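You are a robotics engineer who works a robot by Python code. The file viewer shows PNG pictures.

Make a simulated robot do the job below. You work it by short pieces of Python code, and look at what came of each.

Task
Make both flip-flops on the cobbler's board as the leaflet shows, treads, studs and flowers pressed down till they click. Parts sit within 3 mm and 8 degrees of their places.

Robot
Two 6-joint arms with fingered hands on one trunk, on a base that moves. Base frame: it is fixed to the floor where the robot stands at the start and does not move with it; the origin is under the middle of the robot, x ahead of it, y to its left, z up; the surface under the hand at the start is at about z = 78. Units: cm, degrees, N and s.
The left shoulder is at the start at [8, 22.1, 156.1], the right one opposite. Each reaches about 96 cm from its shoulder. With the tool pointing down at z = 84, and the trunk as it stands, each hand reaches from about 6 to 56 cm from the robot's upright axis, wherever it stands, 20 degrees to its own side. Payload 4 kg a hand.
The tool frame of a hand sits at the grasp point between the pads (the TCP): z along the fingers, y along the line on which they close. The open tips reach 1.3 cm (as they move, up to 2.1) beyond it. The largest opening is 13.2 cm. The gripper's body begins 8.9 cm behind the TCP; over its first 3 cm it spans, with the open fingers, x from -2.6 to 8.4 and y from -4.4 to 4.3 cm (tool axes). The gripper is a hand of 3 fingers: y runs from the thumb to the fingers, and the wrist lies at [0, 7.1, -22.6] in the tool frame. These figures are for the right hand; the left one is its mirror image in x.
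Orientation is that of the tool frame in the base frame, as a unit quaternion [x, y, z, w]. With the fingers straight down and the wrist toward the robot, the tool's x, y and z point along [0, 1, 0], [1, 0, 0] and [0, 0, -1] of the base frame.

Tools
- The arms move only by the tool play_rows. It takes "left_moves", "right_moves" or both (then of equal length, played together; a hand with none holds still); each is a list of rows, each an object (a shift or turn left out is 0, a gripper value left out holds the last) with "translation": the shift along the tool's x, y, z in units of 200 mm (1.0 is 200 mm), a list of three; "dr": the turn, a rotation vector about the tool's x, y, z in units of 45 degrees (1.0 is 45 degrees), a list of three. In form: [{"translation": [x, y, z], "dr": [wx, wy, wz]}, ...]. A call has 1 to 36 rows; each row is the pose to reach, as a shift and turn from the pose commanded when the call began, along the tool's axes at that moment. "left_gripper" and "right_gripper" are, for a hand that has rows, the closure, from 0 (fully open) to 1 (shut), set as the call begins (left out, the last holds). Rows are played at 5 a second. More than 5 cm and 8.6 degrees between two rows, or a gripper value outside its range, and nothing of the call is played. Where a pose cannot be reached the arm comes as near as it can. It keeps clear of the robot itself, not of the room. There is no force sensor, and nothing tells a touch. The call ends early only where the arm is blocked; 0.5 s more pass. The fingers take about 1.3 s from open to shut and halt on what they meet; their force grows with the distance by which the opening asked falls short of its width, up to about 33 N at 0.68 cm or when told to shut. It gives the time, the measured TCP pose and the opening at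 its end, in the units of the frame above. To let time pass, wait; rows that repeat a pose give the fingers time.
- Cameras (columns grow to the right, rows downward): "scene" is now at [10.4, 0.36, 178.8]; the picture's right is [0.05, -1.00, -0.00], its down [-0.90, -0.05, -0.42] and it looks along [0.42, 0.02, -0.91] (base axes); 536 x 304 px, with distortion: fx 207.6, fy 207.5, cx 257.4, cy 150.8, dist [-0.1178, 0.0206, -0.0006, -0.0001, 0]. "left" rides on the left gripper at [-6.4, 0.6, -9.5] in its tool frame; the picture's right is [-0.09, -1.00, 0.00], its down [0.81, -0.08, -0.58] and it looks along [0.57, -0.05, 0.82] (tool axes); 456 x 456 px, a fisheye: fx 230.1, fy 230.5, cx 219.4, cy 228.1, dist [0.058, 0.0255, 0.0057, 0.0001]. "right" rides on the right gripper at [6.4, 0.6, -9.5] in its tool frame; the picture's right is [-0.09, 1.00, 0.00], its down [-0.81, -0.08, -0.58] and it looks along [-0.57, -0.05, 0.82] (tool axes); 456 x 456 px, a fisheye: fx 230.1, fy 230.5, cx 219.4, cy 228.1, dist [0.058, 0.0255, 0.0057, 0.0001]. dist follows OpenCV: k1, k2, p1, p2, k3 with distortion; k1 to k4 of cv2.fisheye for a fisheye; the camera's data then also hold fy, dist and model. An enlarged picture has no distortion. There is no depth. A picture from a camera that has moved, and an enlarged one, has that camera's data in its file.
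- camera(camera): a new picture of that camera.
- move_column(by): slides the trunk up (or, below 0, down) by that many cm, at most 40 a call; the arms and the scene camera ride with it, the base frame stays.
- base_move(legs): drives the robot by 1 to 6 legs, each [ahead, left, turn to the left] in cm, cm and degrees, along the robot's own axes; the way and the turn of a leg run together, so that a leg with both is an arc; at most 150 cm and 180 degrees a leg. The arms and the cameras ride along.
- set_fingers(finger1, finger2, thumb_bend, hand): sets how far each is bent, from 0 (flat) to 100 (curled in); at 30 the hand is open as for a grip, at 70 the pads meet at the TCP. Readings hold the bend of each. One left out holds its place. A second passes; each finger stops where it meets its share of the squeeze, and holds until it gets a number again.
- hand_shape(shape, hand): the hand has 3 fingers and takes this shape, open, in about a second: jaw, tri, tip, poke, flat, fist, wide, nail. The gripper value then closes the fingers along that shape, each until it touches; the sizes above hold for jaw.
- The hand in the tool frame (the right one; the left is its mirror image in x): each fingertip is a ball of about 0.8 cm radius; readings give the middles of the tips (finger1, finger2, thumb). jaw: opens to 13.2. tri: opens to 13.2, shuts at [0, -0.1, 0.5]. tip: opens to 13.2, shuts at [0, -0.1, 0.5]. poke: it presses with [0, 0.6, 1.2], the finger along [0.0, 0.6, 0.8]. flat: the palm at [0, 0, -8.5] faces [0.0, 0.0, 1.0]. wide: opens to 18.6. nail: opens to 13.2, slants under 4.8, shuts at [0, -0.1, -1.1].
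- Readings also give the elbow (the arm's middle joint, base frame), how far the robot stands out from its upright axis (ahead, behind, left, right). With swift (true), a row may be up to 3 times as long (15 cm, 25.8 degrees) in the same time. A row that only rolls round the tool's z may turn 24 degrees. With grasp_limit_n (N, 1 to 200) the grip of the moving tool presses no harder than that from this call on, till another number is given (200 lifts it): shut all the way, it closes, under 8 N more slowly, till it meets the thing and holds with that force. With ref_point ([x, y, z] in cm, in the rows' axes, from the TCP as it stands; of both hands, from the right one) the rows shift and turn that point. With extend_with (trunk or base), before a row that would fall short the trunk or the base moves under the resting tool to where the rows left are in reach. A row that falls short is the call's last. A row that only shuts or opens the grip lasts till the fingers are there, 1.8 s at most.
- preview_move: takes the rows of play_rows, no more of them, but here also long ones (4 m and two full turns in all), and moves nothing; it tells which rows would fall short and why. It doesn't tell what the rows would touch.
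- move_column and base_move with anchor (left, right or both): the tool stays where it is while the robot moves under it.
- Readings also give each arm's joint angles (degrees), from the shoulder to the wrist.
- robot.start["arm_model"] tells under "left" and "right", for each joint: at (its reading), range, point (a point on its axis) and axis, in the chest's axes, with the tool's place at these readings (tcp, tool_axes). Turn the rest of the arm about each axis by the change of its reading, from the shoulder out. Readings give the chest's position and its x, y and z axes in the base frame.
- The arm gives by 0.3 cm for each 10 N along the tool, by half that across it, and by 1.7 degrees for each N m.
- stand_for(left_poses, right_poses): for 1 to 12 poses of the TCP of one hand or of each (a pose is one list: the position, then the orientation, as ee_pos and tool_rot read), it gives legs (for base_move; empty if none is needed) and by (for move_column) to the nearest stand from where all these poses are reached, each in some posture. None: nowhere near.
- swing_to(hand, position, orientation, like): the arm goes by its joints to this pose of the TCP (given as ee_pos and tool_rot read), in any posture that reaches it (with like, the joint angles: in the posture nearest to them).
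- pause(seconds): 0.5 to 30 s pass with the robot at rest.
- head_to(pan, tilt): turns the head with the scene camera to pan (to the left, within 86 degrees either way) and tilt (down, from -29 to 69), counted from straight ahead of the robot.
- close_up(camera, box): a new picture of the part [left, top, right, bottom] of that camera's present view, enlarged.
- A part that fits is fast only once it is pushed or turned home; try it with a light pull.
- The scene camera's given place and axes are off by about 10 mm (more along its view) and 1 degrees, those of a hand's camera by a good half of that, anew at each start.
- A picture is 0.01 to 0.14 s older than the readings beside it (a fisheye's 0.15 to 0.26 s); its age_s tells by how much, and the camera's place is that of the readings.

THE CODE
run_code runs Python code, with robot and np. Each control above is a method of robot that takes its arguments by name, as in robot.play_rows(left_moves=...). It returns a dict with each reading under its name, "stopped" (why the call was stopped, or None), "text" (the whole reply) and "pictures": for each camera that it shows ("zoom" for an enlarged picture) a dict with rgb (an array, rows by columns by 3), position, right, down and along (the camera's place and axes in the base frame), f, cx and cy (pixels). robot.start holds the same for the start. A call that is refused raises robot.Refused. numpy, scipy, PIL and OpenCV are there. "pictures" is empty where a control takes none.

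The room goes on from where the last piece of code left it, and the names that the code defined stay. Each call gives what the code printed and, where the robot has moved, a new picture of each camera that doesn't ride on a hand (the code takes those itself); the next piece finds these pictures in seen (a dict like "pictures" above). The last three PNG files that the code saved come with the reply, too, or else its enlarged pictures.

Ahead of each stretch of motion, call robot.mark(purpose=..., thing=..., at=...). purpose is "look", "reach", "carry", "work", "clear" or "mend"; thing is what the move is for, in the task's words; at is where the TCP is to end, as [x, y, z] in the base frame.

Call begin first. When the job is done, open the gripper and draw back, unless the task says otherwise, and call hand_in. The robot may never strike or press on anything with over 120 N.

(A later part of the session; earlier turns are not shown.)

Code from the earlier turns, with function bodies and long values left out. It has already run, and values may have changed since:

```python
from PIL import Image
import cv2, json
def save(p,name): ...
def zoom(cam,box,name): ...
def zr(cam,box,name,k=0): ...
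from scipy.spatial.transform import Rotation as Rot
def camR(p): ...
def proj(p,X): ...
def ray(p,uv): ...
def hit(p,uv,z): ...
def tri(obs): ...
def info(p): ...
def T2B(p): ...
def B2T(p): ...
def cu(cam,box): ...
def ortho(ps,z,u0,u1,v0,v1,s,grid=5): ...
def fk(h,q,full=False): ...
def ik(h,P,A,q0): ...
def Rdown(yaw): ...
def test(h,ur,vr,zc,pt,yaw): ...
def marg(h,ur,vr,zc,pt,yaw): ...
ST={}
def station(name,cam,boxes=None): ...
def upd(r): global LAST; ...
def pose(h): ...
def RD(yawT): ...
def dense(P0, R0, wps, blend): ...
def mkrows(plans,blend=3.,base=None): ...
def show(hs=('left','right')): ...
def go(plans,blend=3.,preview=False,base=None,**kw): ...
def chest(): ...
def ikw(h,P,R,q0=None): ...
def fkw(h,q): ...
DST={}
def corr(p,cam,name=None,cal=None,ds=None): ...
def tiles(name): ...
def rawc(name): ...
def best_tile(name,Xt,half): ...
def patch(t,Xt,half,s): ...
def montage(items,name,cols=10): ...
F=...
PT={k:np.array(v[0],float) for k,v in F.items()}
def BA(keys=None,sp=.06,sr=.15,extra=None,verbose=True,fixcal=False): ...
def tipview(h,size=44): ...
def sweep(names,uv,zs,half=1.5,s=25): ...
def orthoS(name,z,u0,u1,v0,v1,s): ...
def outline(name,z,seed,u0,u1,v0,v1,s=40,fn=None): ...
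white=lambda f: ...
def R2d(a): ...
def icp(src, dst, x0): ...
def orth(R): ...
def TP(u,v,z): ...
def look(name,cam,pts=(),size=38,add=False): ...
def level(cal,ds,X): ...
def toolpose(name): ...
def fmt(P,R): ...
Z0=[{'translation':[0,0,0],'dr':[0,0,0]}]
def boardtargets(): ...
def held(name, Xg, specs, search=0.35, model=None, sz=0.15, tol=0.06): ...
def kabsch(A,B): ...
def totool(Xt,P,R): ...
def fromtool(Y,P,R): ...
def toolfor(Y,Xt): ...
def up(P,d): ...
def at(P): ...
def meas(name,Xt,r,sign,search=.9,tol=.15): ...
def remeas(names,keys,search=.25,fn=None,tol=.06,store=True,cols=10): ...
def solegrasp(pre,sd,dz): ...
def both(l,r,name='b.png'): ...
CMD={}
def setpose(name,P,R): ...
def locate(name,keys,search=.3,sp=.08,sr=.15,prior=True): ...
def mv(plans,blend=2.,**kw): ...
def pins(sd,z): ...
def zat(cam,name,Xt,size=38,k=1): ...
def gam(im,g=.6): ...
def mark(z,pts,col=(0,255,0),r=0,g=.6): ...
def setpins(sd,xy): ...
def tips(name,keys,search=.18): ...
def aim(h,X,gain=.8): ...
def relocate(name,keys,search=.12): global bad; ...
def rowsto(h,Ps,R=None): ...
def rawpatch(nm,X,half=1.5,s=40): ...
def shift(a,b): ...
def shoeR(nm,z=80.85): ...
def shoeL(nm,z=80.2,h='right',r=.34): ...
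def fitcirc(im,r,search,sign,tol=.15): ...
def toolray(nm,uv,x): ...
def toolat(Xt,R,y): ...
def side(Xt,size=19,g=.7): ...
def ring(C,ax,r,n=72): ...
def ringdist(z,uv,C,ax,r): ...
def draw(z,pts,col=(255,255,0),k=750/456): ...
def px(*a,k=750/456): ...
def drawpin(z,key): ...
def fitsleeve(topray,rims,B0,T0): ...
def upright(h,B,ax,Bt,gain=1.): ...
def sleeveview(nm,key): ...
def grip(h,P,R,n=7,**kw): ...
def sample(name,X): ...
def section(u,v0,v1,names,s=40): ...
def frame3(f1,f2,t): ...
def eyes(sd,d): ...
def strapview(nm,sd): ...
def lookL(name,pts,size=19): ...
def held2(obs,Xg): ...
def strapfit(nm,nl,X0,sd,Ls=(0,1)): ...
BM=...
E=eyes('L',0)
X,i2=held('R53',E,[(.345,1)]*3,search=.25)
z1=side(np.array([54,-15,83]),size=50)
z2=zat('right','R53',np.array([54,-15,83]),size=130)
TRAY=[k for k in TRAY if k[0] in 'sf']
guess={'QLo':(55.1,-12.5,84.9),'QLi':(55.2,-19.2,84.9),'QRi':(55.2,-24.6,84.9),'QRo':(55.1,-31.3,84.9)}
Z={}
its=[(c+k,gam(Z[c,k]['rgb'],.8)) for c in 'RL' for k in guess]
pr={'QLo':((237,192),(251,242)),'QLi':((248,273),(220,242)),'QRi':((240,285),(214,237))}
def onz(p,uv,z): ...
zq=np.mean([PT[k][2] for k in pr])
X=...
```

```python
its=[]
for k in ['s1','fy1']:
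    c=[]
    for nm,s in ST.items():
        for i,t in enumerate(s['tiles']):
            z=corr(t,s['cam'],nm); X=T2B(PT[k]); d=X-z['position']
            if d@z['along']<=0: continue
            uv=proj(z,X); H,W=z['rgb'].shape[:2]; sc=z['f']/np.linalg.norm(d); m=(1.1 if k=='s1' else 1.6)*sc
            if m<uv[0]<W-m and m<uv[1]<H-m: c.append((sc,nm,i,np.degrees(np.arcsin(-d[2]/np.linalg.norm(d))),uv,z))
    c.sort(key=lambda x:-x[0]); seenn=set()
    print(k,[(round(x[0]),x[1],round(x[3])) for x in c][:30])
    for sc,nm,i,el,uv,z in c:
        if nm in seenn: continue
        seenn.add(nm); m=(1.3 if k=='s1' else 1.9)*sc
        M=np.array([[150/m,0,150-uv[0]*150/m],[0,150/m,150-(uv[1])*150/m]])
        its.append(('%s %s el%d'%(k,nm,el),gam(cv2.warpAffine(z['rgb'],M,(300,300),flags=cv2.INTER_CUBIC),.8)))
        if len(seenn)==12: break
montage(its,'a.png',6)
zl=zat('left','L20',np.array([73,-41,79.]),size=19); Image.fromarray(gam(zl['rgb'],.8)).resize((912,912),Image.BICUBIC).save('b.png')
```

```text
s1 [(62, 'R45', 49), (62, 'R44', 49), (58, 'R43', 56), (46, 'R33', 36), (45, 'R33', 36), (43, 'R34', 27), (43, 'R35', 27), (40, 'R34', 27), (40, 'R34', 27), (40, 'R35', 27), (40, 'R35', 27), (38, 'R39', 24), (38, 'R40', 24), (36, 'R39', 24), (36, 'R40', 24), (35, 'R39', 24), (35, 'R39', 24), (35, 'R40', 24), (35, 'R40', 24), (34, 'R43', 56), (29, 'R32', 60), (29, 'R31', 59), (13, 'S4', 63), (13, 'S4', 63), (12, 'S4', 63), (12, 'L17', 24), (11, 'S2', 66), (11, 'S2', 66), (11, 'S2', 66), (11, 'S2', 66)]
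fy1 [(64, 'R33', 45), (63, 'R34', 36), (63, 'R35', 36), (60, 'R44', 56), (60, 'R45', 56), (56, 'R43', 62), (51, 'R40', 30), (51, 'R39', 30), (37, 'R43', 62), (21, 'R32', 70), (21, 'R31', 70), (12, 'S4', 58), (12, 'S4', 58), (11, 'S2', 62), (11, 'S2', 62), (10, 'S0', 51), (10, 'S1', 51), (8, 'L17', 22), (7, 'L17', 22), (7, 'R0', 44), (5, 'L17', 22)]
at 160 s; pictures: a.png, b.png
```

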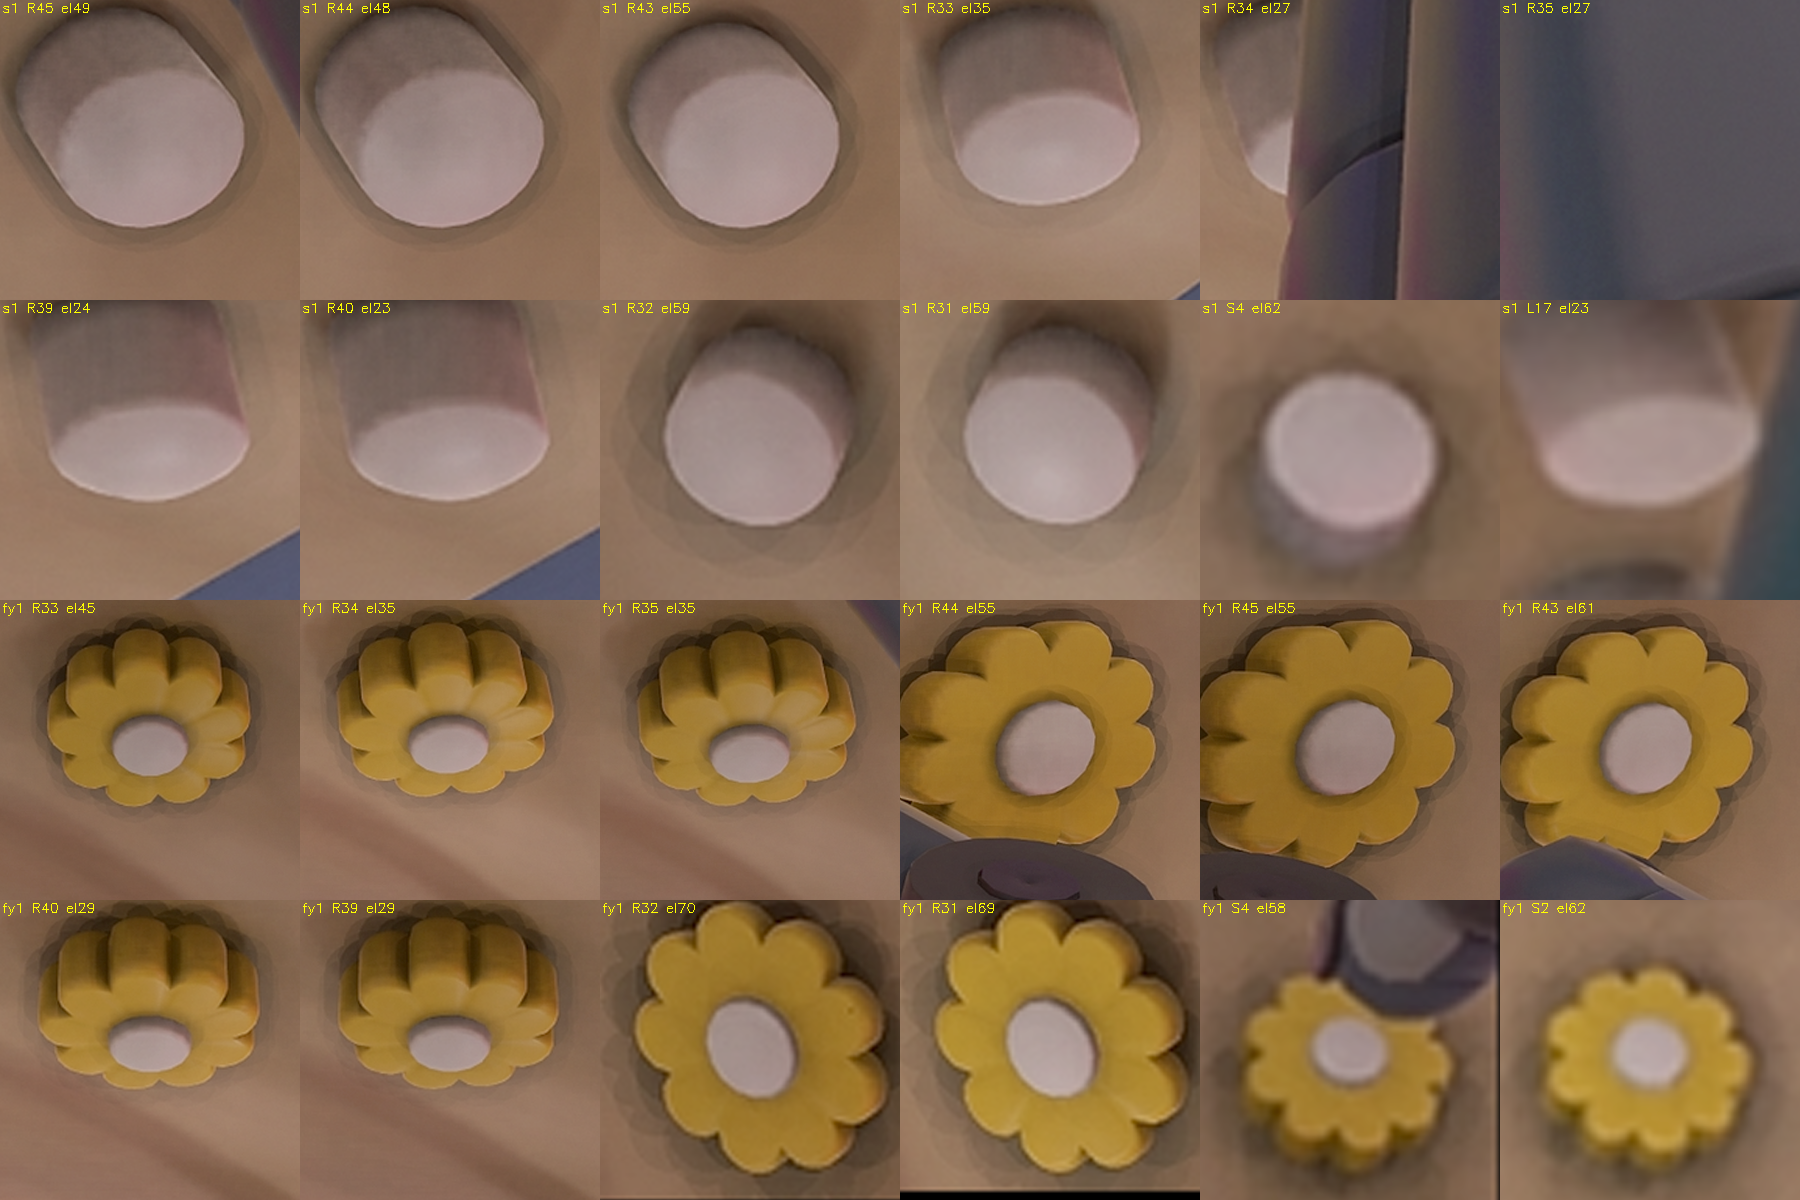

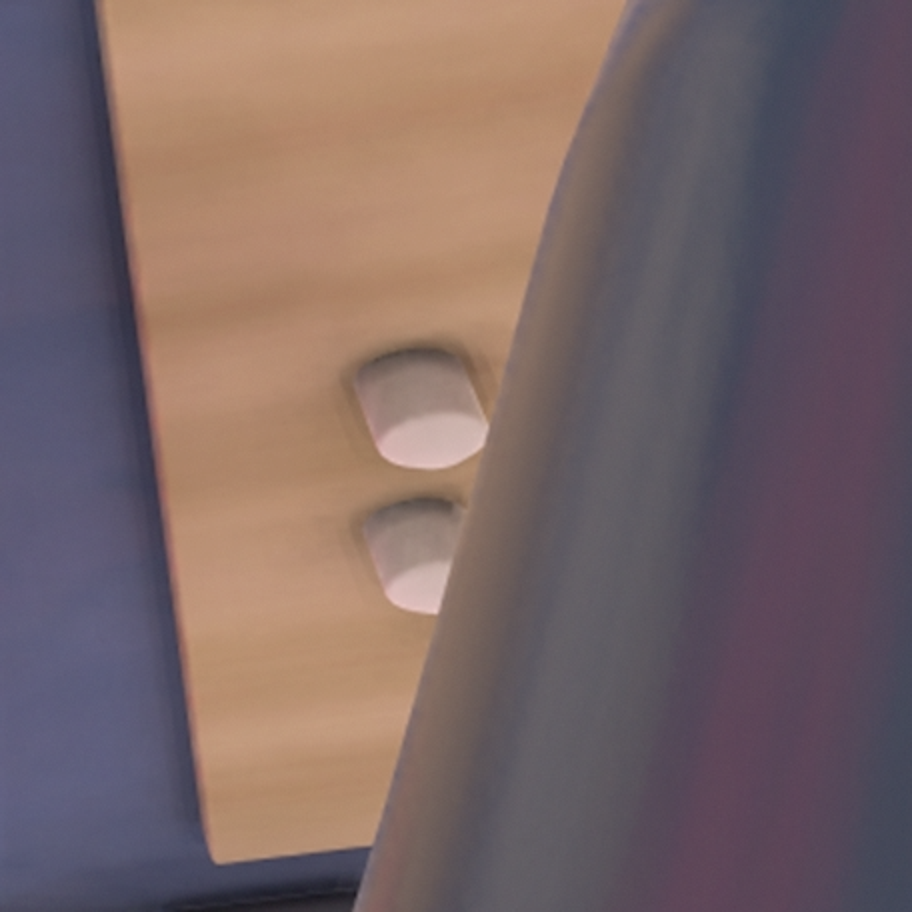

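```python
its=[]
for k in ('ELa','ELb'):
    for cam,nm,sz in (('right','R53',38),('left','L20',19)):
        z=zat(cam,nm,PT[k]+[.9,0,.2],size=sz); Z[cam,k]=z
        its.append((cam+k,gam(z['rgb'],.8)))
montage(its,'a.png',4)
for k in ['NLt','NLa','NLb','NRt','NRa','NRb','QLo','QLi','QRi','QRo','s1','s6','fy1','fy2','fp1','fp2']:
    o=[]
    for yaw in (-60,-75,-90,-105,-112,-120,-135,-150,-165,-180):
        es=[]
        for dz in (1.,5):
            q,e=ikw('right',T2B(up(PT[k],dz)),RD(yaw)); es.append((e,q))
        e=max(x[0] for x in es); q=es[1][1]
        o.append('%d:%s'%(yaw,'ok(%d,%d,%d)'%(q[3],q[5],q[6]) if e<.05 else 'X'))
    print(k,' '.join(o))
```

```text
NLt -60:ok(103,-103,104) -75:ok(106,-94,116) -90:ok(109,-85,129) -105:ok(111,-78,143) -112:ok(112,-75,150) -120:ok(113,-73,159) -135:X -150:X -165:X -180:X
NLa -60:ok(110,-90,116) -75:ok(113,-81,129) -90:ok(115,-73,144) -105:ok(116,-68,161) -112:ok(116,-66,170) -120:X -135:X -150:X -165:X -180:X
NLb -60:ok(116,-93,111) -75:ok(119,-84,123) -90:ok(120,-75,137) -105:ok(122,-68,155) -112:ok(122,-66,163) -120:X -135:X -150:X -165:X -180:X
NRt -60:ok(110,-112,96) -75:ok(113,-102,107) -90:ok(116,-93,118) -105:ok(119,-85,131) -112:ok(120,-81,138) -120:ok(120,-77,146) -135:ok(122,-72,162) -150:X -165:X -180:X
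NRa -60:ok(123,-100,100) -75:ok(125,-90,112) -90:ok(127,-80,124) -105:ok(128,-70,140) -112:ok(129,-67,149) -120:ok(129,-64,160) -135:X -150:X -165:X -180:X
NRb -60:ok(126,-107,91) -75:ok(128,-97,101) -90:ok(130,-86,113) -105:ok(131,-75,127) -112:ok(132,-70,134) -120:ok(132,-65,144) -135:ok(133,-59,167) -150:X -165:X -180:X
QLo -60:ok(105,-98,111) -75:ok(108,-89,123) -90:ok(111,-82,137) -105:ok(112,-75,152) -112:ok(113,-73,159) -120:ok(114,-72,169) -135:X -150:X -165:X -180:X
QLi -60:ok(112,-103,106) -75:ok(115,-94,118) -90:ok(118,-86,130) -105:ok(120,-78,145) -112:ok(120,-75,152) -120:ok(121,-73,161) -135:X -150:X -165:X -180:X
QRi -60:ok(117,-108,101) -75:ok(119,-99,112) -90:ok(122,-90,124) -105:ok(124,-81,137) -112:ok(125,-77,144) -120:ok(125,-74,153) -135:ok(126,-70,171) -150:X -165:X -180:X
QRo -60:X -75:ok(122,-106,103) -90:ok(125,-96,114) -105:ok(127,-87,126) -112:ok(128,-82,133) -120:ok(129,-78,141) -135:ok(130,-71,158) -150:X -165:X -180:X
s1 -60:X -75:ok(86,-108,82) -90:ok(90,-99,94) -105:ok(94,-90,106) -112:ok(95,-86,112) -120:ok(97,-81,119) -135:ok(99,-73,133) -150:ok(101,-66,150) -165:ok(102,-62,169) -180:X
s6 -60:X -75:ok(71,-112,68) -90:ok(75,-104,81) -105:ok(80,-96,93) -112:ok(82,-92,99) -120:ok(84,-87,106) -135:ok(87,-79,119) -150:ok(90,-71,134) -165:ok(92,-64,150) -180:ok(94,-61,169)
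fy1 -60:ok(61,-111,65) -75:ok(67,-103,78) -90:ok(72,-96,90) -105:ok(76,-87,103) -112:ok(78,-83,109) -120:ok(80,-79,116) -135:ok(84,-71,131) -150:ok(86,-64,147) -165:ok(88,-60,166) -180:X
fy2 -60:ok(51,-113,53) -75:ok(57,-107,66) -90:ok(62,-100,79) -105:ok(68,-92,92) -112:ok(70,-88,98) -120:ok(73,-84,105) -135:ok(77,-76,119) -150:ok(81,-68,134) -165:ok(83,-62,151) -180:ok(84,-59,170)
fp1 -60:ok(42,-104,59) -75:ok(50,-99,72) -90:ok(57,-92,86) -105:ok(63,-84,99) -112:ok(65,-80,105) -120:ok(68,-76,113) -135:ok(72,-68,127) -150:ok(75,-62,144) -165:ok(77,-58,163) -180:X
fp2 -60:ok(48,-110,56) -75:ok(55,-104,69) -90:ok(61,-97,82) -105:ok(67,-89,95) -112:ok(69,-85,101) -120:ok(72,-81,108) -135:ok(76,-73,123) -150:ok(79,-66,138) -165:ok(81,-60,156) -180:X
at 160 s; pictures: a.png
```

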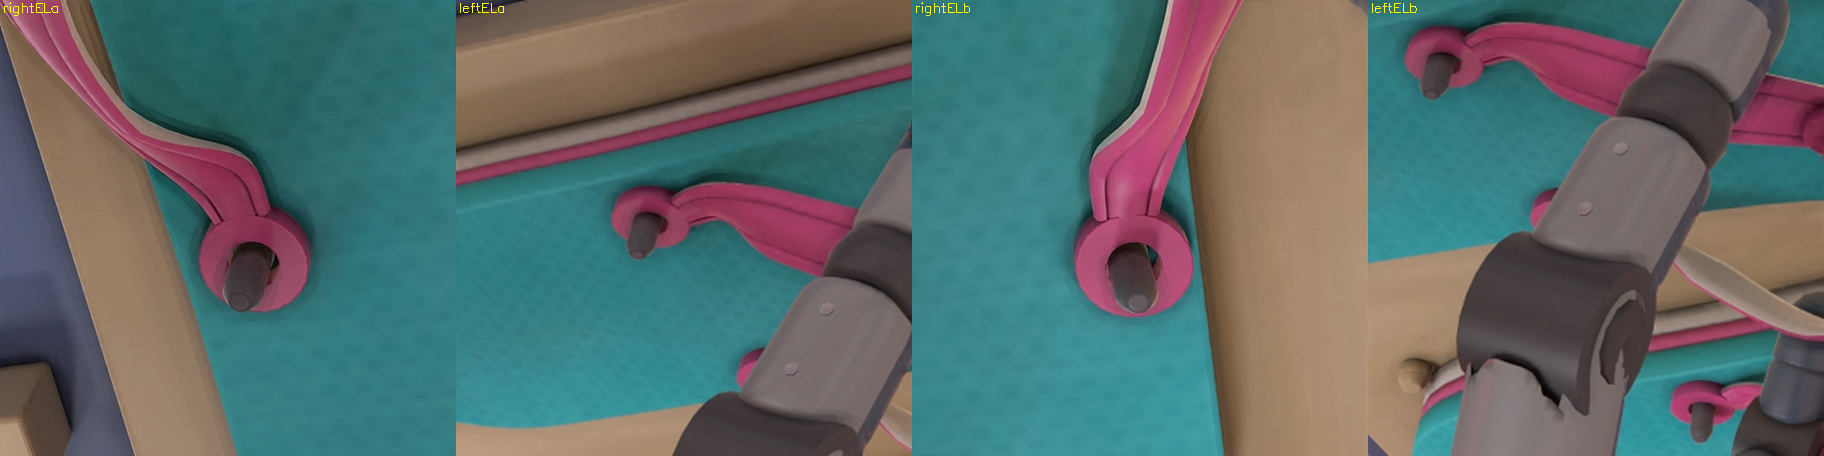

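```python
RSt=RD(-105); YS=np.array([-.1,.4,0.])
P0,R0=CMD['right']
robot.mark(purpose='clear',thing='left strap',at=at(up(P0,4.6)))
mv({'right':[(up(P0,4.6),R0,2.)]})
Ph=toolat([PT['s1'][0],PT['s1'][1],81.5],RSt,YS)
robot.mark(purpose='reach',thing='stud',at=at(Ph))
mv({'right':[(TP(60,-24,89.5),RD(-100)@Rot.from_rotvec([0,0,0]).as_matrix(),3.5),(up(Ph,3.5),RSt,4.),(Ph,RSt,1.5)]},blend=3.,right_gripper=.83,grasp_limit_n=200)
look('R54','right',TRAY); its=locate('R54',TRAY); its=relocate('R54',TRAY)
montage(its,'a.png',10)
z=zat('right','R54',PT['s1'],size=90); Image.fromarray(gam(z['rgb'],.75)).resize((912,912),Image.BICUBIC).save('b.png')
```

```text
5 rows
right T [ 53.66 -15.69  88.47] yaw -97.54 z [ 0.3534 -0.0022 -0.9355] open 9.68 q [-56.3, -15.5, 0.0, 120.7, 4.2, -58.7, 145.3] tips [[1.25, 5.71, 0.58], [-1.19, 5.65, 0.47], [-0.05, -5.93, 0.43]]
t 161.5 stopped None
13 rows
right T [ 73.16 -39.68  81.51] yaw -104.41 z [ 0.0064  0.0063 -1.    ] open 2.29 q [1.0, 6.0, 0.0, 90.2, 39.3, -86.3, 103.5] tips [[1.14, 1.82, 0.44], [-1.17, 1.92, 0.53], [-0.05, -1.96, 0.42]]
t 164.6 stopped None
R54 resid {'s1': 0.011, 's2': 0.015, 's3': 0.004, 's4': 0.021, 's5': 0.028, 's6': 0.021, 'fy1': 0.012}
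  ds [ 0.12 -0.02  0.18] [-0.17  0.25  0.03] tool [ 73.21 -39.75  81.77] yaw -104.44 tilt [0.14 0.31]
R54 resid {'s1': 0.003, 's2': 0.009, 's3': 0.007, 's4': 0.02, 's5': 0.024, 's6': 0.014, 'fy1': 0.005} tool [ 73.21 -39.76  81.78] yaw -104.38 tilt [0.13 0.38]
at 165 s; pictures: scene, a.png, b.png
```

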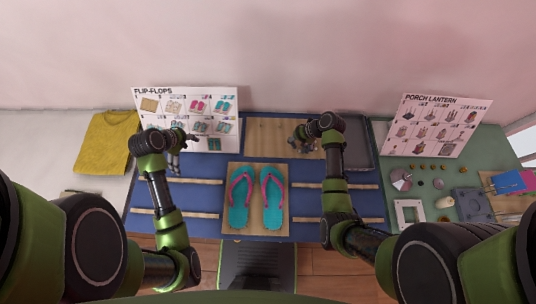

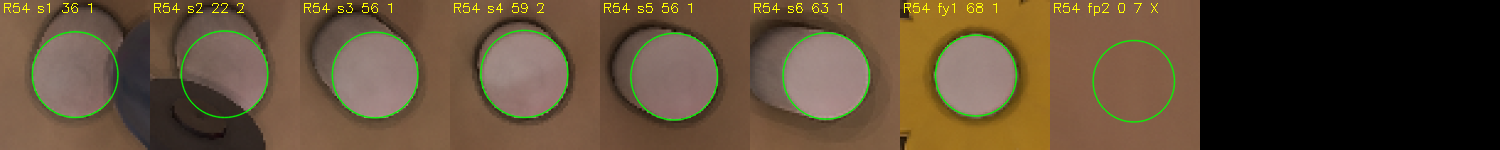

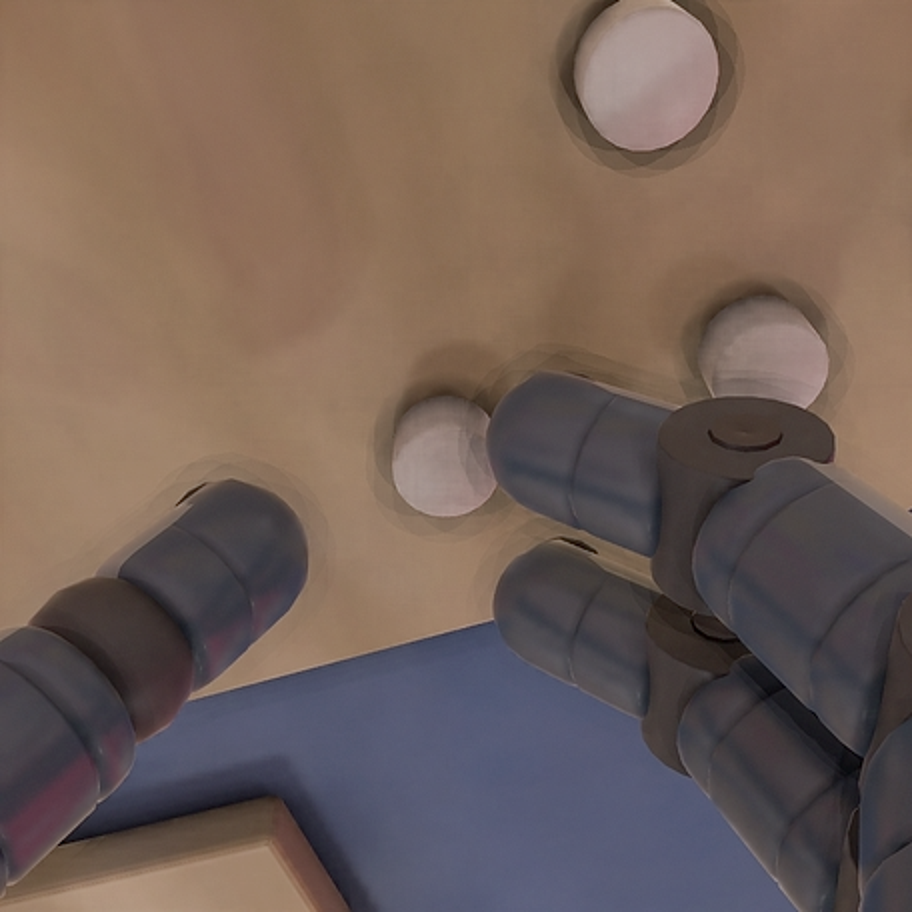

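```python
def ballring(z,C,r=.8,n=48):
    d=C-z['position']; D=np.linalg.norm(d); d/=D; a=np.cross(d,[0,0,1]); a/=np.linalg.norm(a); b=np.cross(d,a); t=np.linspace(0,2*np.pi,n,endpoint=False)
    return B2T(C-d*r*r/D+r*np.sqrt(1-r*r/D/D)*(np.cos(t)[:,None]*a+np.sin(t)[:,None]*b))
P,R=toolpose('R54'); out=[]
for tp in ([1.2,1.9,.5],[-1.2,1.9,.5],[0,-1.98,.42]):
    C=P+R@np.array(tp); z=zat('right','R54',B2T(C),size=30); draw(z,ballring(z,C),(0,255,0)); out.append(z['big'][:,:])
Image.fromarray(np.hstack(out)).resize((1800,600),Image.LANCZOS).save('a.png')
for nm in ['R33','R34','R39','R43','R44','R45','R54']: print(nm,DST[nm][:3].round(2),fmt(*toolpose(nm)))
```

```text
R33 [-0.12 -0.08  0.12] [ 85.49 -47.35  84.66] yaw -142.66 tilt [0.13 0.1 ]
R34 [ 0.02 -0.05  0.11] [ 87.73 -46.92  81.24] yaw -143.24 tilt [-0.04  0.21]
R39 [ 0.06 -0.27  0.07] [ 88.02 -51.98  81.31] yaw -142.83 tilt [ 0.19 -0.05]
R43 [-0.21 -0.13  0.07] [ 77.43 -33.02  84.59] yaw -80.98 tilt [17.66  0.19]
R44 [ 0.08 -0.11 -0.11] [ 77.85 -33.05  81.11] yaw -81.00 tilt [17.78  0.18]
R45 [-0.11 -0.06  0.04] [ 77.7  -33.03  81.18] yaw -81.00 tilt [17.74  0.21]
R54 [ 0.13 -0.02  0.19] [ 73.21 -39.76  81.78] yaw -104.38 tilt [0.13 0.38]
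at 165 s; pictures: a.png
```

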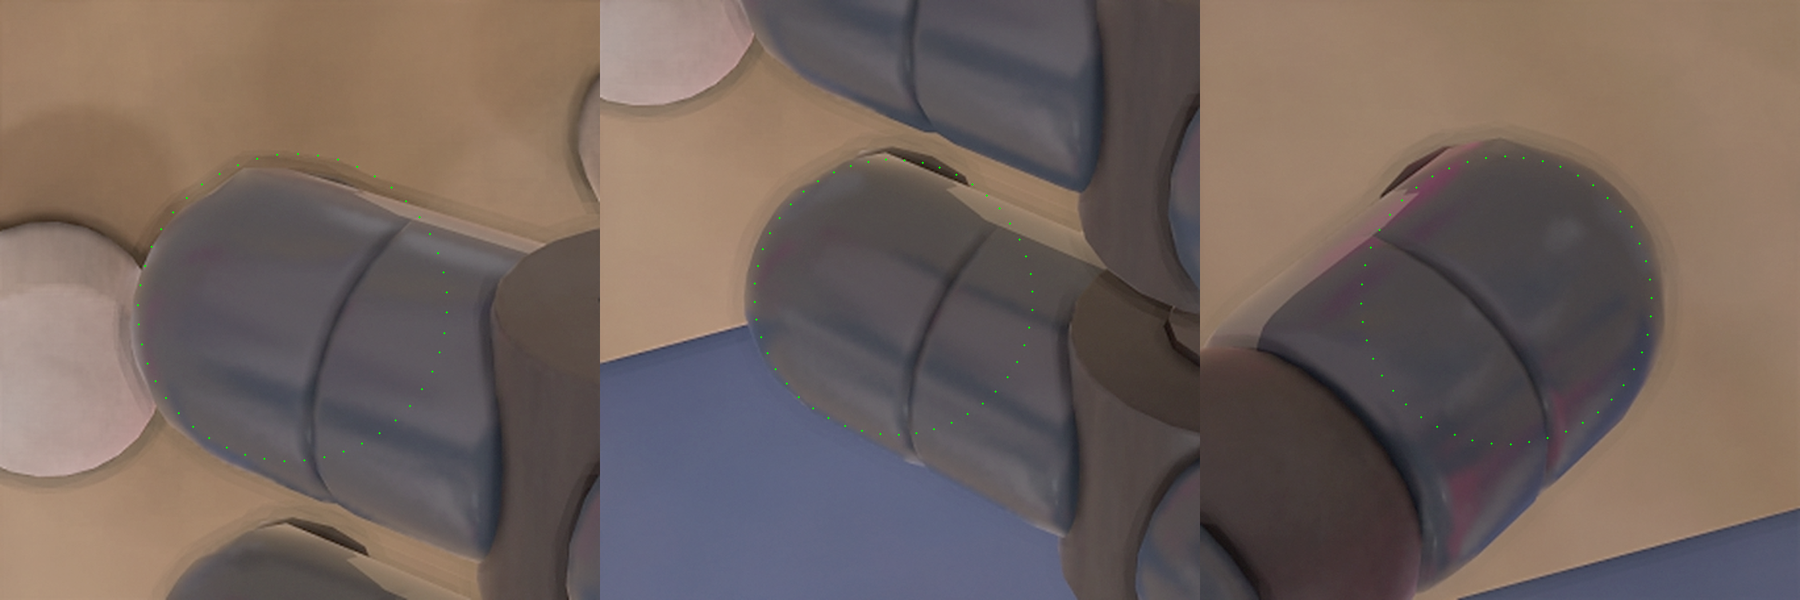

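```python
Pg=toolat([PT['s1'][0],PT['s1'][1],79.98],RSt,YS)
robot.mark(purpose='reach',thing='stud',at=at(Pg))
mv({'right':[(Pg,RSt,.6)]})
look('R55','right',TRAY); its=locate('R55',TRAY); its=relocate('R55',TRAY)
montage(its,'a.png',10)
print(totool(PT['s1'],*CMD['right']).round(2))
z=zat('right','R55',PT['s1'],size=70); zl=zat('left','L20',PT['s1'],size=19); Image.fromarray(np.hstack([gam(z['rgb'],.75),gam(zl['rgb'],.75)])).resize((1600,800),Image.BICUBIC).save('b.png')
```

```text
6 rows
right T [ 73.17 -39.86  79.93] yaw -105.21 z [ 6.3e-03 -1.0e-04 -1.0e+00] open 2.31 q [1.0, 5.8, 0.0, 87.9, 38.9, -83.8, 102.6] tips [[1.14, 1.82, 0.44], [-1.17, 1.92, 0.53], [-0.05, -1.96, 0.42]]
t 165.9 stopped None
R55 resid {'s1': 0.014, 's2': 0.006, 's3': 0.003, 's4': 0.015, 's5': 0.029, 's6': 0.022, 'fy1': 0.009}
  ds [ 0.09 -0.01  0.04] [-0.01  0.38  0.45] tool [ 73.09 -39.94  80.13] yaw -104.92 tilt [0.11 0.14]
R55 resid {'s1': 0.005, 's3': 0.006, 's4': 0.01, 's5': 0.023, 's6': 0.017, 'fy1': 0.007} tool [ 73.09 -39.95  80.14] yaw -104.90 tilt [0.1  0.22]
[-0.17  0.35  0.7 ]
at 166 s; pictures: scene, a.png, b.png
```

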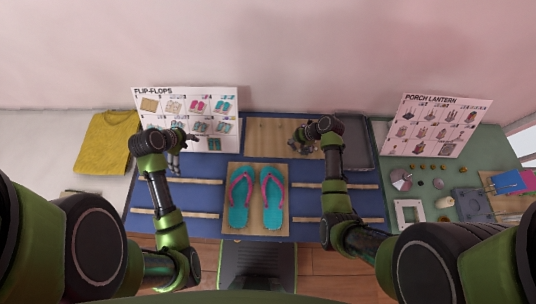

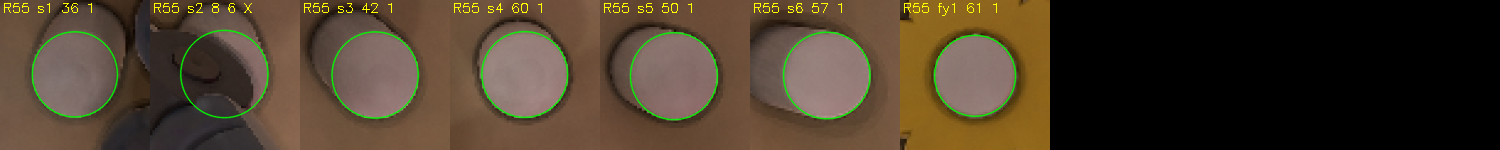

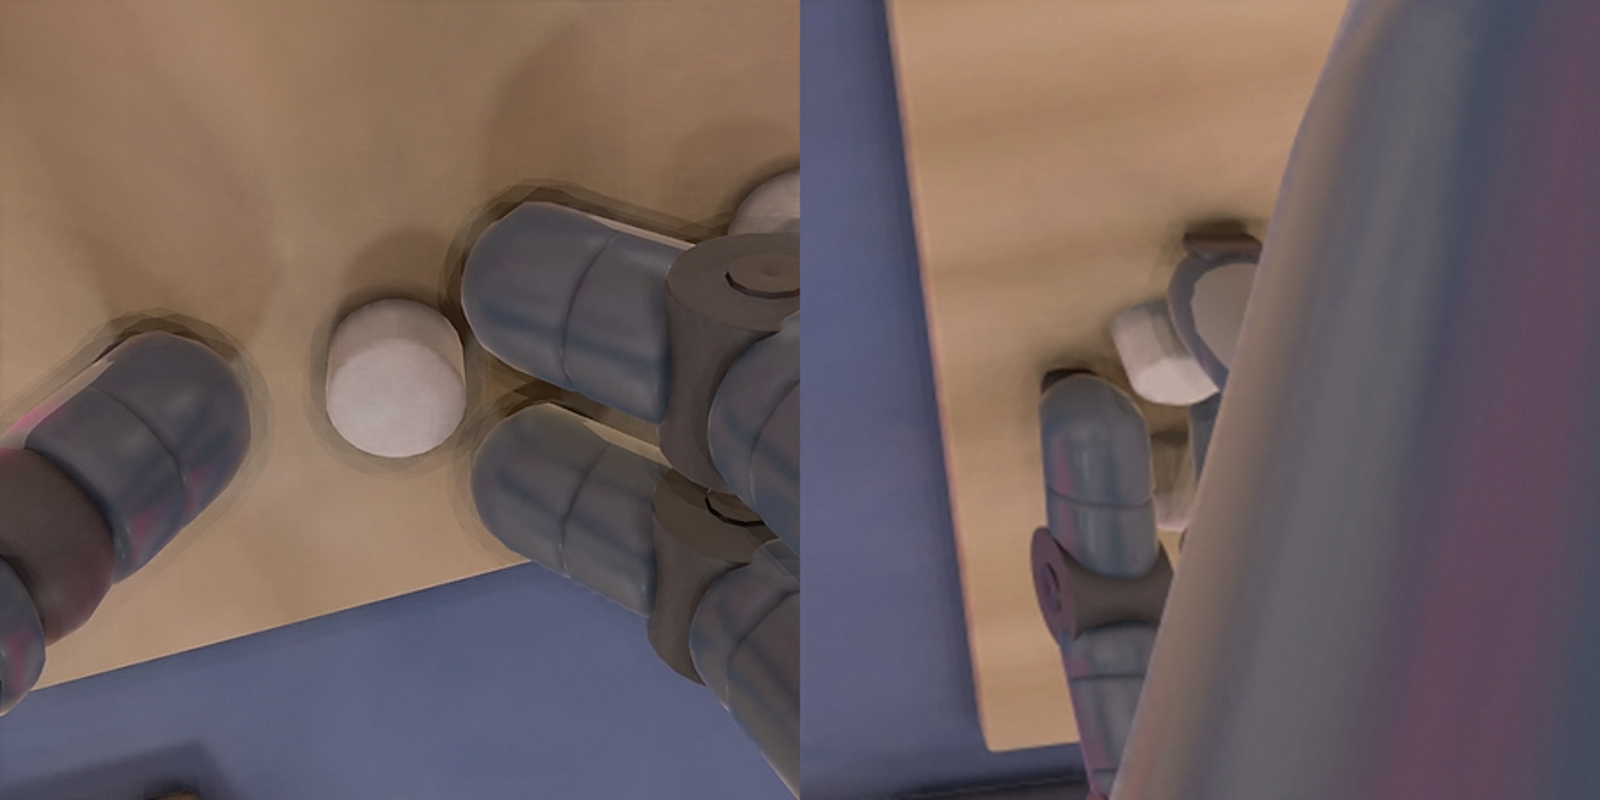

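```python
P0,R0=CMD['right']
r=upd(robot.play_rows(right_moves=Z0,right_gripper=1.,grasp_limit_n=5)); show(['right'])
TR=[k for k in TRAY if k!='s1']
look('R56','right',TRAY); its=locate('R56',TR); its=relocate('R56',TR)
m=meas('R56',PT['s1'],.72,-1,search=.4,tol=.06); print(m['X'].round(2),m['r'],m['ok'],totool(m['X'],*CMD['right']).round(2))
montage(its+[('s',m['vis'])],'a.png',10)
z=zat('right','R56',PT['s1'],size=50); zl=zat('left','L20',PT['s1'],size=19); Image.fromarray(np.hstack([gam(z['rgb'],.75),gam(zl['rgb'],.75)])).resize((1600,800),Image.BICUBIC).save('b.png')
```

```text
right T [ 73.03 -39.76  79.92] yaw -105.44 z [ 0.007   0.0018 -1.    ] open 1.02 q [1.0, 5.8, 0.0, 87.9, 39.0, -83.6, 102.6] tips [[1.16, 1.22, 0.5], [-1.2, 1.25, 0.5], [0.03, -1.38, 0.43]]
t 166.7 stopped None
R56 resid {'s2': 0.003, 's3': 0.012, 's4': 0.007, 's5': 0.018, 's6': 0.013, 'fy1': 0.009}
  ds [-0.   -0.04 -0.02] [0.02 0.26 0.08] tool [ 73.14 -39.85  80.09] yaw -105.31 tilt [0.28 0.23]
R56 resid {'s2': 0.007, 's3': 0.008, 's4': 0.006, 's5': 0.02, 's6': 0.004, 'fy1': 0.003} tool [ 73.15 -39.84  80.09] yaw -105.37 tilt [0.28 0.24]
[ 72.95 -40.15  79.44] 0.6911102287033303 True [-0.12  0.36  0.64]
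at 167 s; pictures: scene, a.png, b.png
```

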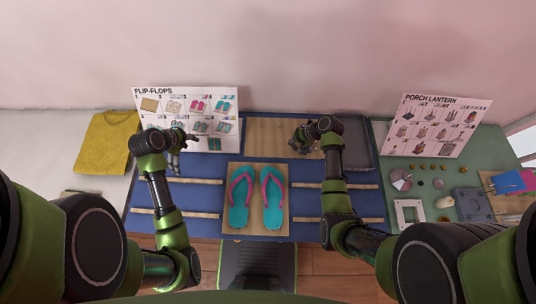

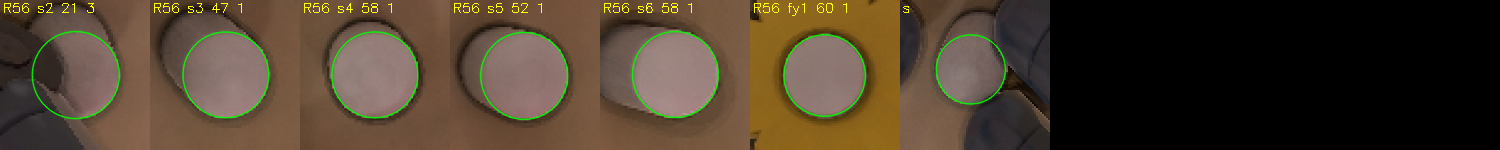

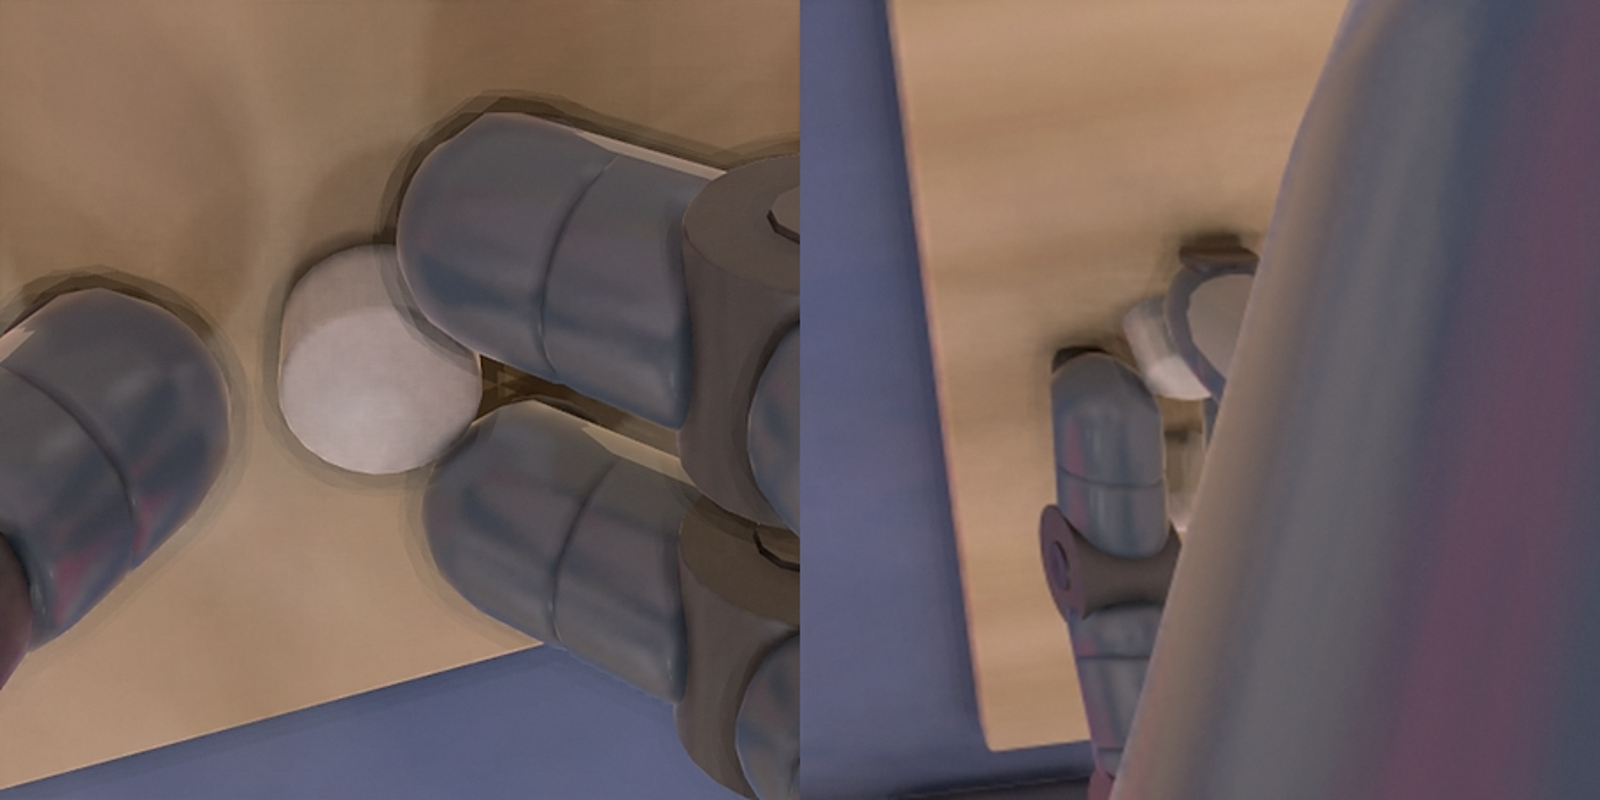

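```python
look('R56','right',TRAY); its=locate('R56',TR); its=relocate('R56',TR)
m=meas('R56',PT['s1'],.72,-1,search=.4,tol=.06); print(m['X'].round(2),m['r'],m['ok'],totool(m['X'],*CMD['right']).round(2))
r=robot.camera(camera='right'); print({k:v for k,v in r.items() if k not in('pictures','text')})
z=zat('right','R56',PT['s1'],size=50); zl=zat('left','L20',PT['s1'],size=19); Image.fromarray(np.hstack([gam(z['rgb'],.75),gam(zl['rgb'],.75)])).resize((1600,800),Image.BICUBIC).save('b.png')
```

```text
R56 resid {'s2': 0.009, 's3': 0.009, 's4': 0.006, 's5': 0.016, 's6': 0.008, 'fy1': 0.003}
  ds [-0.01 -0.05 -0.01] [0.06 0.19 0.02] tool [ 73.15 -39.84  80.08] yaw -105.36 tilt [0.35 0.23]
R56 resid {'s2': 0.004, 's3': 0.007, 's4': 0.003, 's5': 0.016, 's6': 0.008, 'fy1': 0.002} tool [ 73.15 -39.84  80.08] yaw -105.37 tilt [0.35 0.25]
[ 72.95 -40.15  79.44] 0.6882014527675843 True [-0.11  0.35  0.64]
{'stopped': None, 'taken': ''}
at 167 s; pictures: b.png
```

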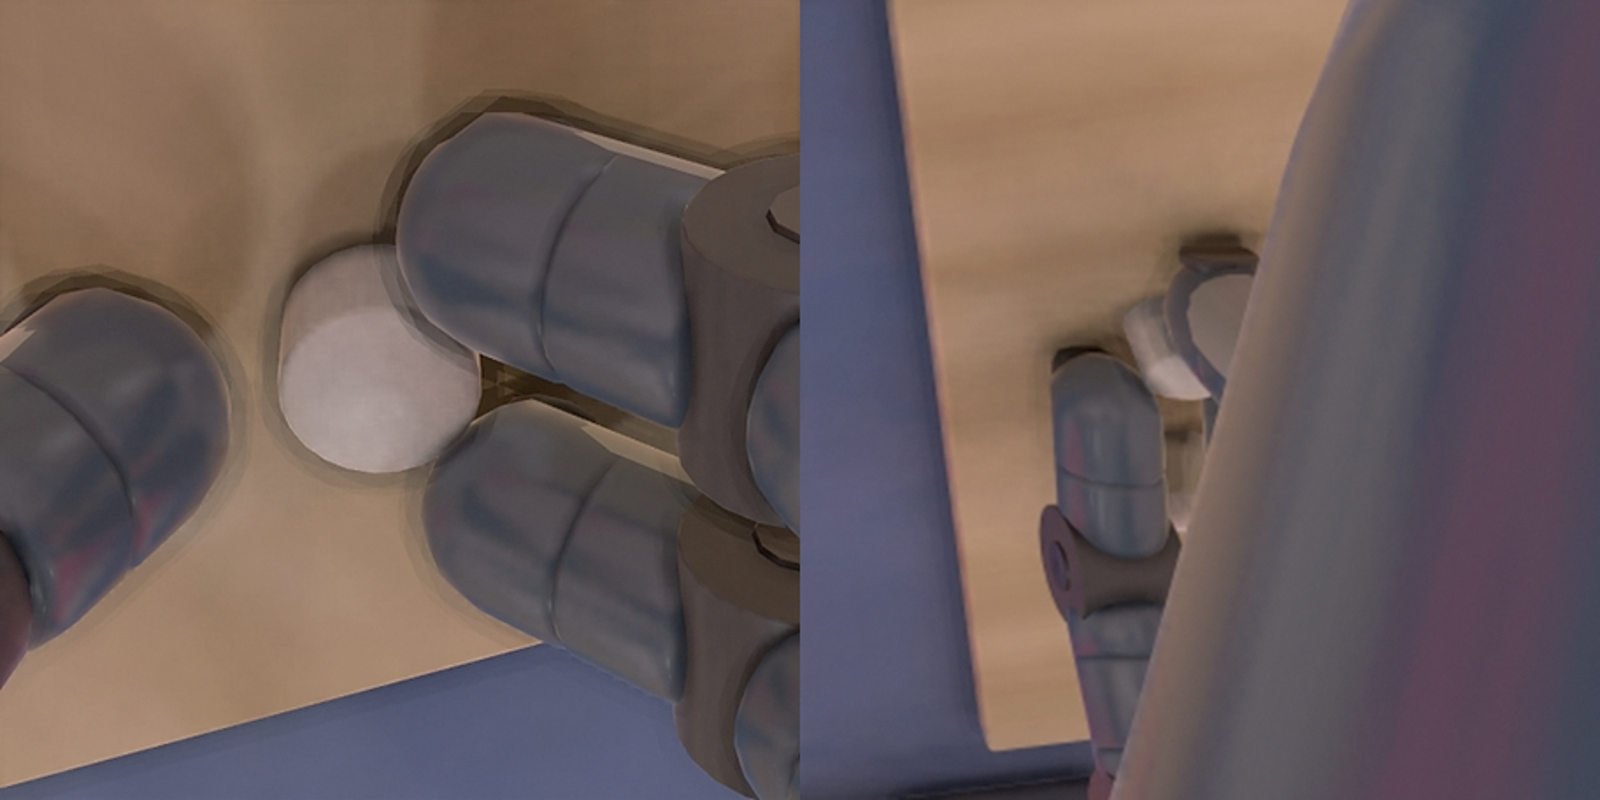

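```python
P0,R0=CMD['right']
robot.mark(purpose='reach',thing='stud',at=at(P0))
r=upd(robot.play_rows(right_moves=rowsto('right',[up(P0,.07),up(P0,.14),up(P0,.14)]))); show(['right'])
CMD['right']=(up(P0,.05),R0)
look('R57','right',TRAY); its=locate('R57',TR); its=relocate('R57',TR)
m=meas('R57',PT['s1'],.70,-1,search=.4,tol=.06); print(m['X'].round(2),m['r'],m['ok'],totool(m['X'],*CMD['right']).round(2))
z=zat('right','R57',PT['s1'],size=50); zl=zat('left','L20',PT['s1'],size=19); Image.fromarray(np.hstack([gam(z['rgb'],.75),gam(zl['rgb'],.75)])).resize((1600,800),Image.BICUBIC).save('b.png')
```

```text
right T [ 73.   -39.79  79.91] yaw -105.44 z [ 0.007   0.0018 -1.    ] open 0.56 q [1.0, 5.8, 0.0, 88.0, 38.9, -83.7, 102.7] tips [[1.17, 0.8, 0.45], [-1.19, 0.91, 0.53], [-0.04, -1.18, 0.38]]
t 167.8 stopped None
R57 resid {'s2': 0.003, 's3': 0.006, 's4': 0.015, 's5': 0.021, 's6': 0.008, 'fy1': 0.003}
  ds [-0.01 -0.16 -0.01] [0.1  0.21 0.03] tool [ 73.13 -39.87  80.07] yaw -105.43 tilt [0.4 0.2]
R57 resid {'s2': 0.009, 's3': 0.002, 's4': 0.01, 's5': 0.022, 's6': 0.006, 'fy1': 0.002} tool [ 73.13 -39.87  80.08] yaw -105.45 tilt [0.39 0.23]
[ 73.03 -39.89  79.44] 0.6359748053464787 True [-0.09  0.05  0.63]
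at 168 s; pictures: scene, b.png
```

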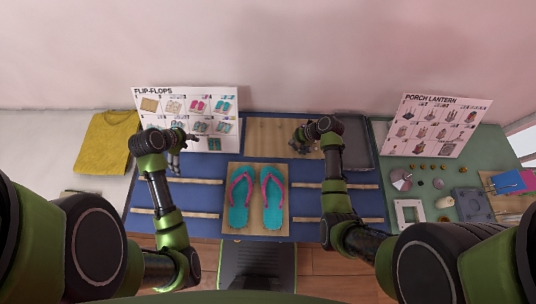

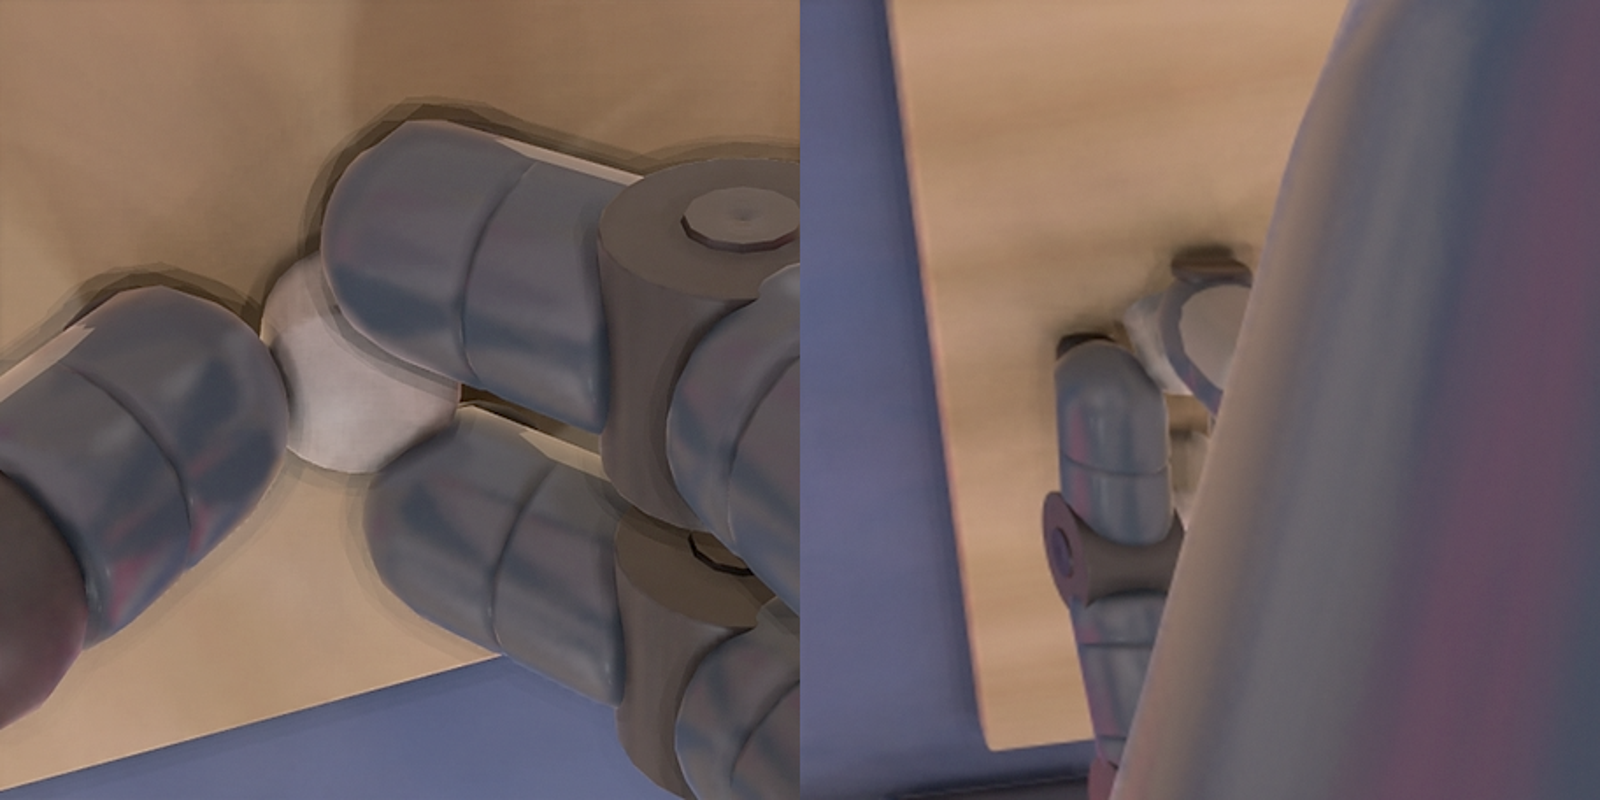

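```python
BOX=None
def handpic():
    # fixed zoom on the grasp point, with camera data in the tool frame
    global BOX
    if BOX is None:
        P,R=toolpose('R57'); uv=proj(rawc('R57'),P+R@np.array([0,.3,.9])); BOX=[round(uv[0]-38),round(uv[1]-38),round(uv[0]+38),round(uv[1]+38)]
    return cu('right',BOX)
def intool(z,name):
    z=corr(z,'right',name); P,R=toolpose(name); o=dict(z)
    o['position']=(z['position']-P)@R
    for k in('right','down','along'): o[k]=z[k]@R
    return o
h0=handpic(); HC=intool(h0,'R57')
def cyl(im,Yc,r=.72,h=.86,ax=(0,0,1),col=(255,255,0),k=2):
    big=cv2.resize(gam(im,.7),None,fx=k,fy=k,interpolation=cv2.INTER_CUBIC); ax=np.array(ax,float)/np.linalg.norm(ax)
    for C,c in((np.array(Yc),col),(np.array(Yc)+h*ax,(0,255,0))):
        for q in proj(HC,ring(C,ax,r,48)): cv2.circle(big,(int(round((q[0]+.5)*k-.5)),int(round((q[1]+.5)*k-.5))),1,c,-1)
    return big
P0,R0=CMD['right']
robot.mark(purpose='carry',thing='stud',at=at(up(P0,2.4)))
r=upd(robot.play_rows(right_moves=rowsto('right',[up(P0,d) for d in(.4,1.,1.7,2.4)]))); CMD['right']=(up(P0,2.4),R0); show(['right'])
h1=handpic()
Y0=np.array([-.11,.27,.64])
Image.fromarray(np.hstack([cyl(h0['rgb'],Y0),cyl(h1['rgb'],Y0)])).save('a.png')
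zl=zat('left','L20',up(PT['s1'],1.2),size=19); Image.fromarray(gam(zl['rgb'],.75)).resize((800,800),Image.BICUBIC).save('b.png')
```

```text
right T [ 73.1  -39.83  82.2 ] yaw -105.44 z [ 0.005  -0.0039 -1.    ] open 0.46 q [0.9, 5.7, 0.0, 91.7, 38.5, -86.7, 105.1] tips [[1.17, 0.8, 0.45], [-1.19, 0.91, 0.53], [-0.06, -1.13, 0.42]]
t 169.1 stopped None
at 169 s; pictures: scene, a.png, b.png
```

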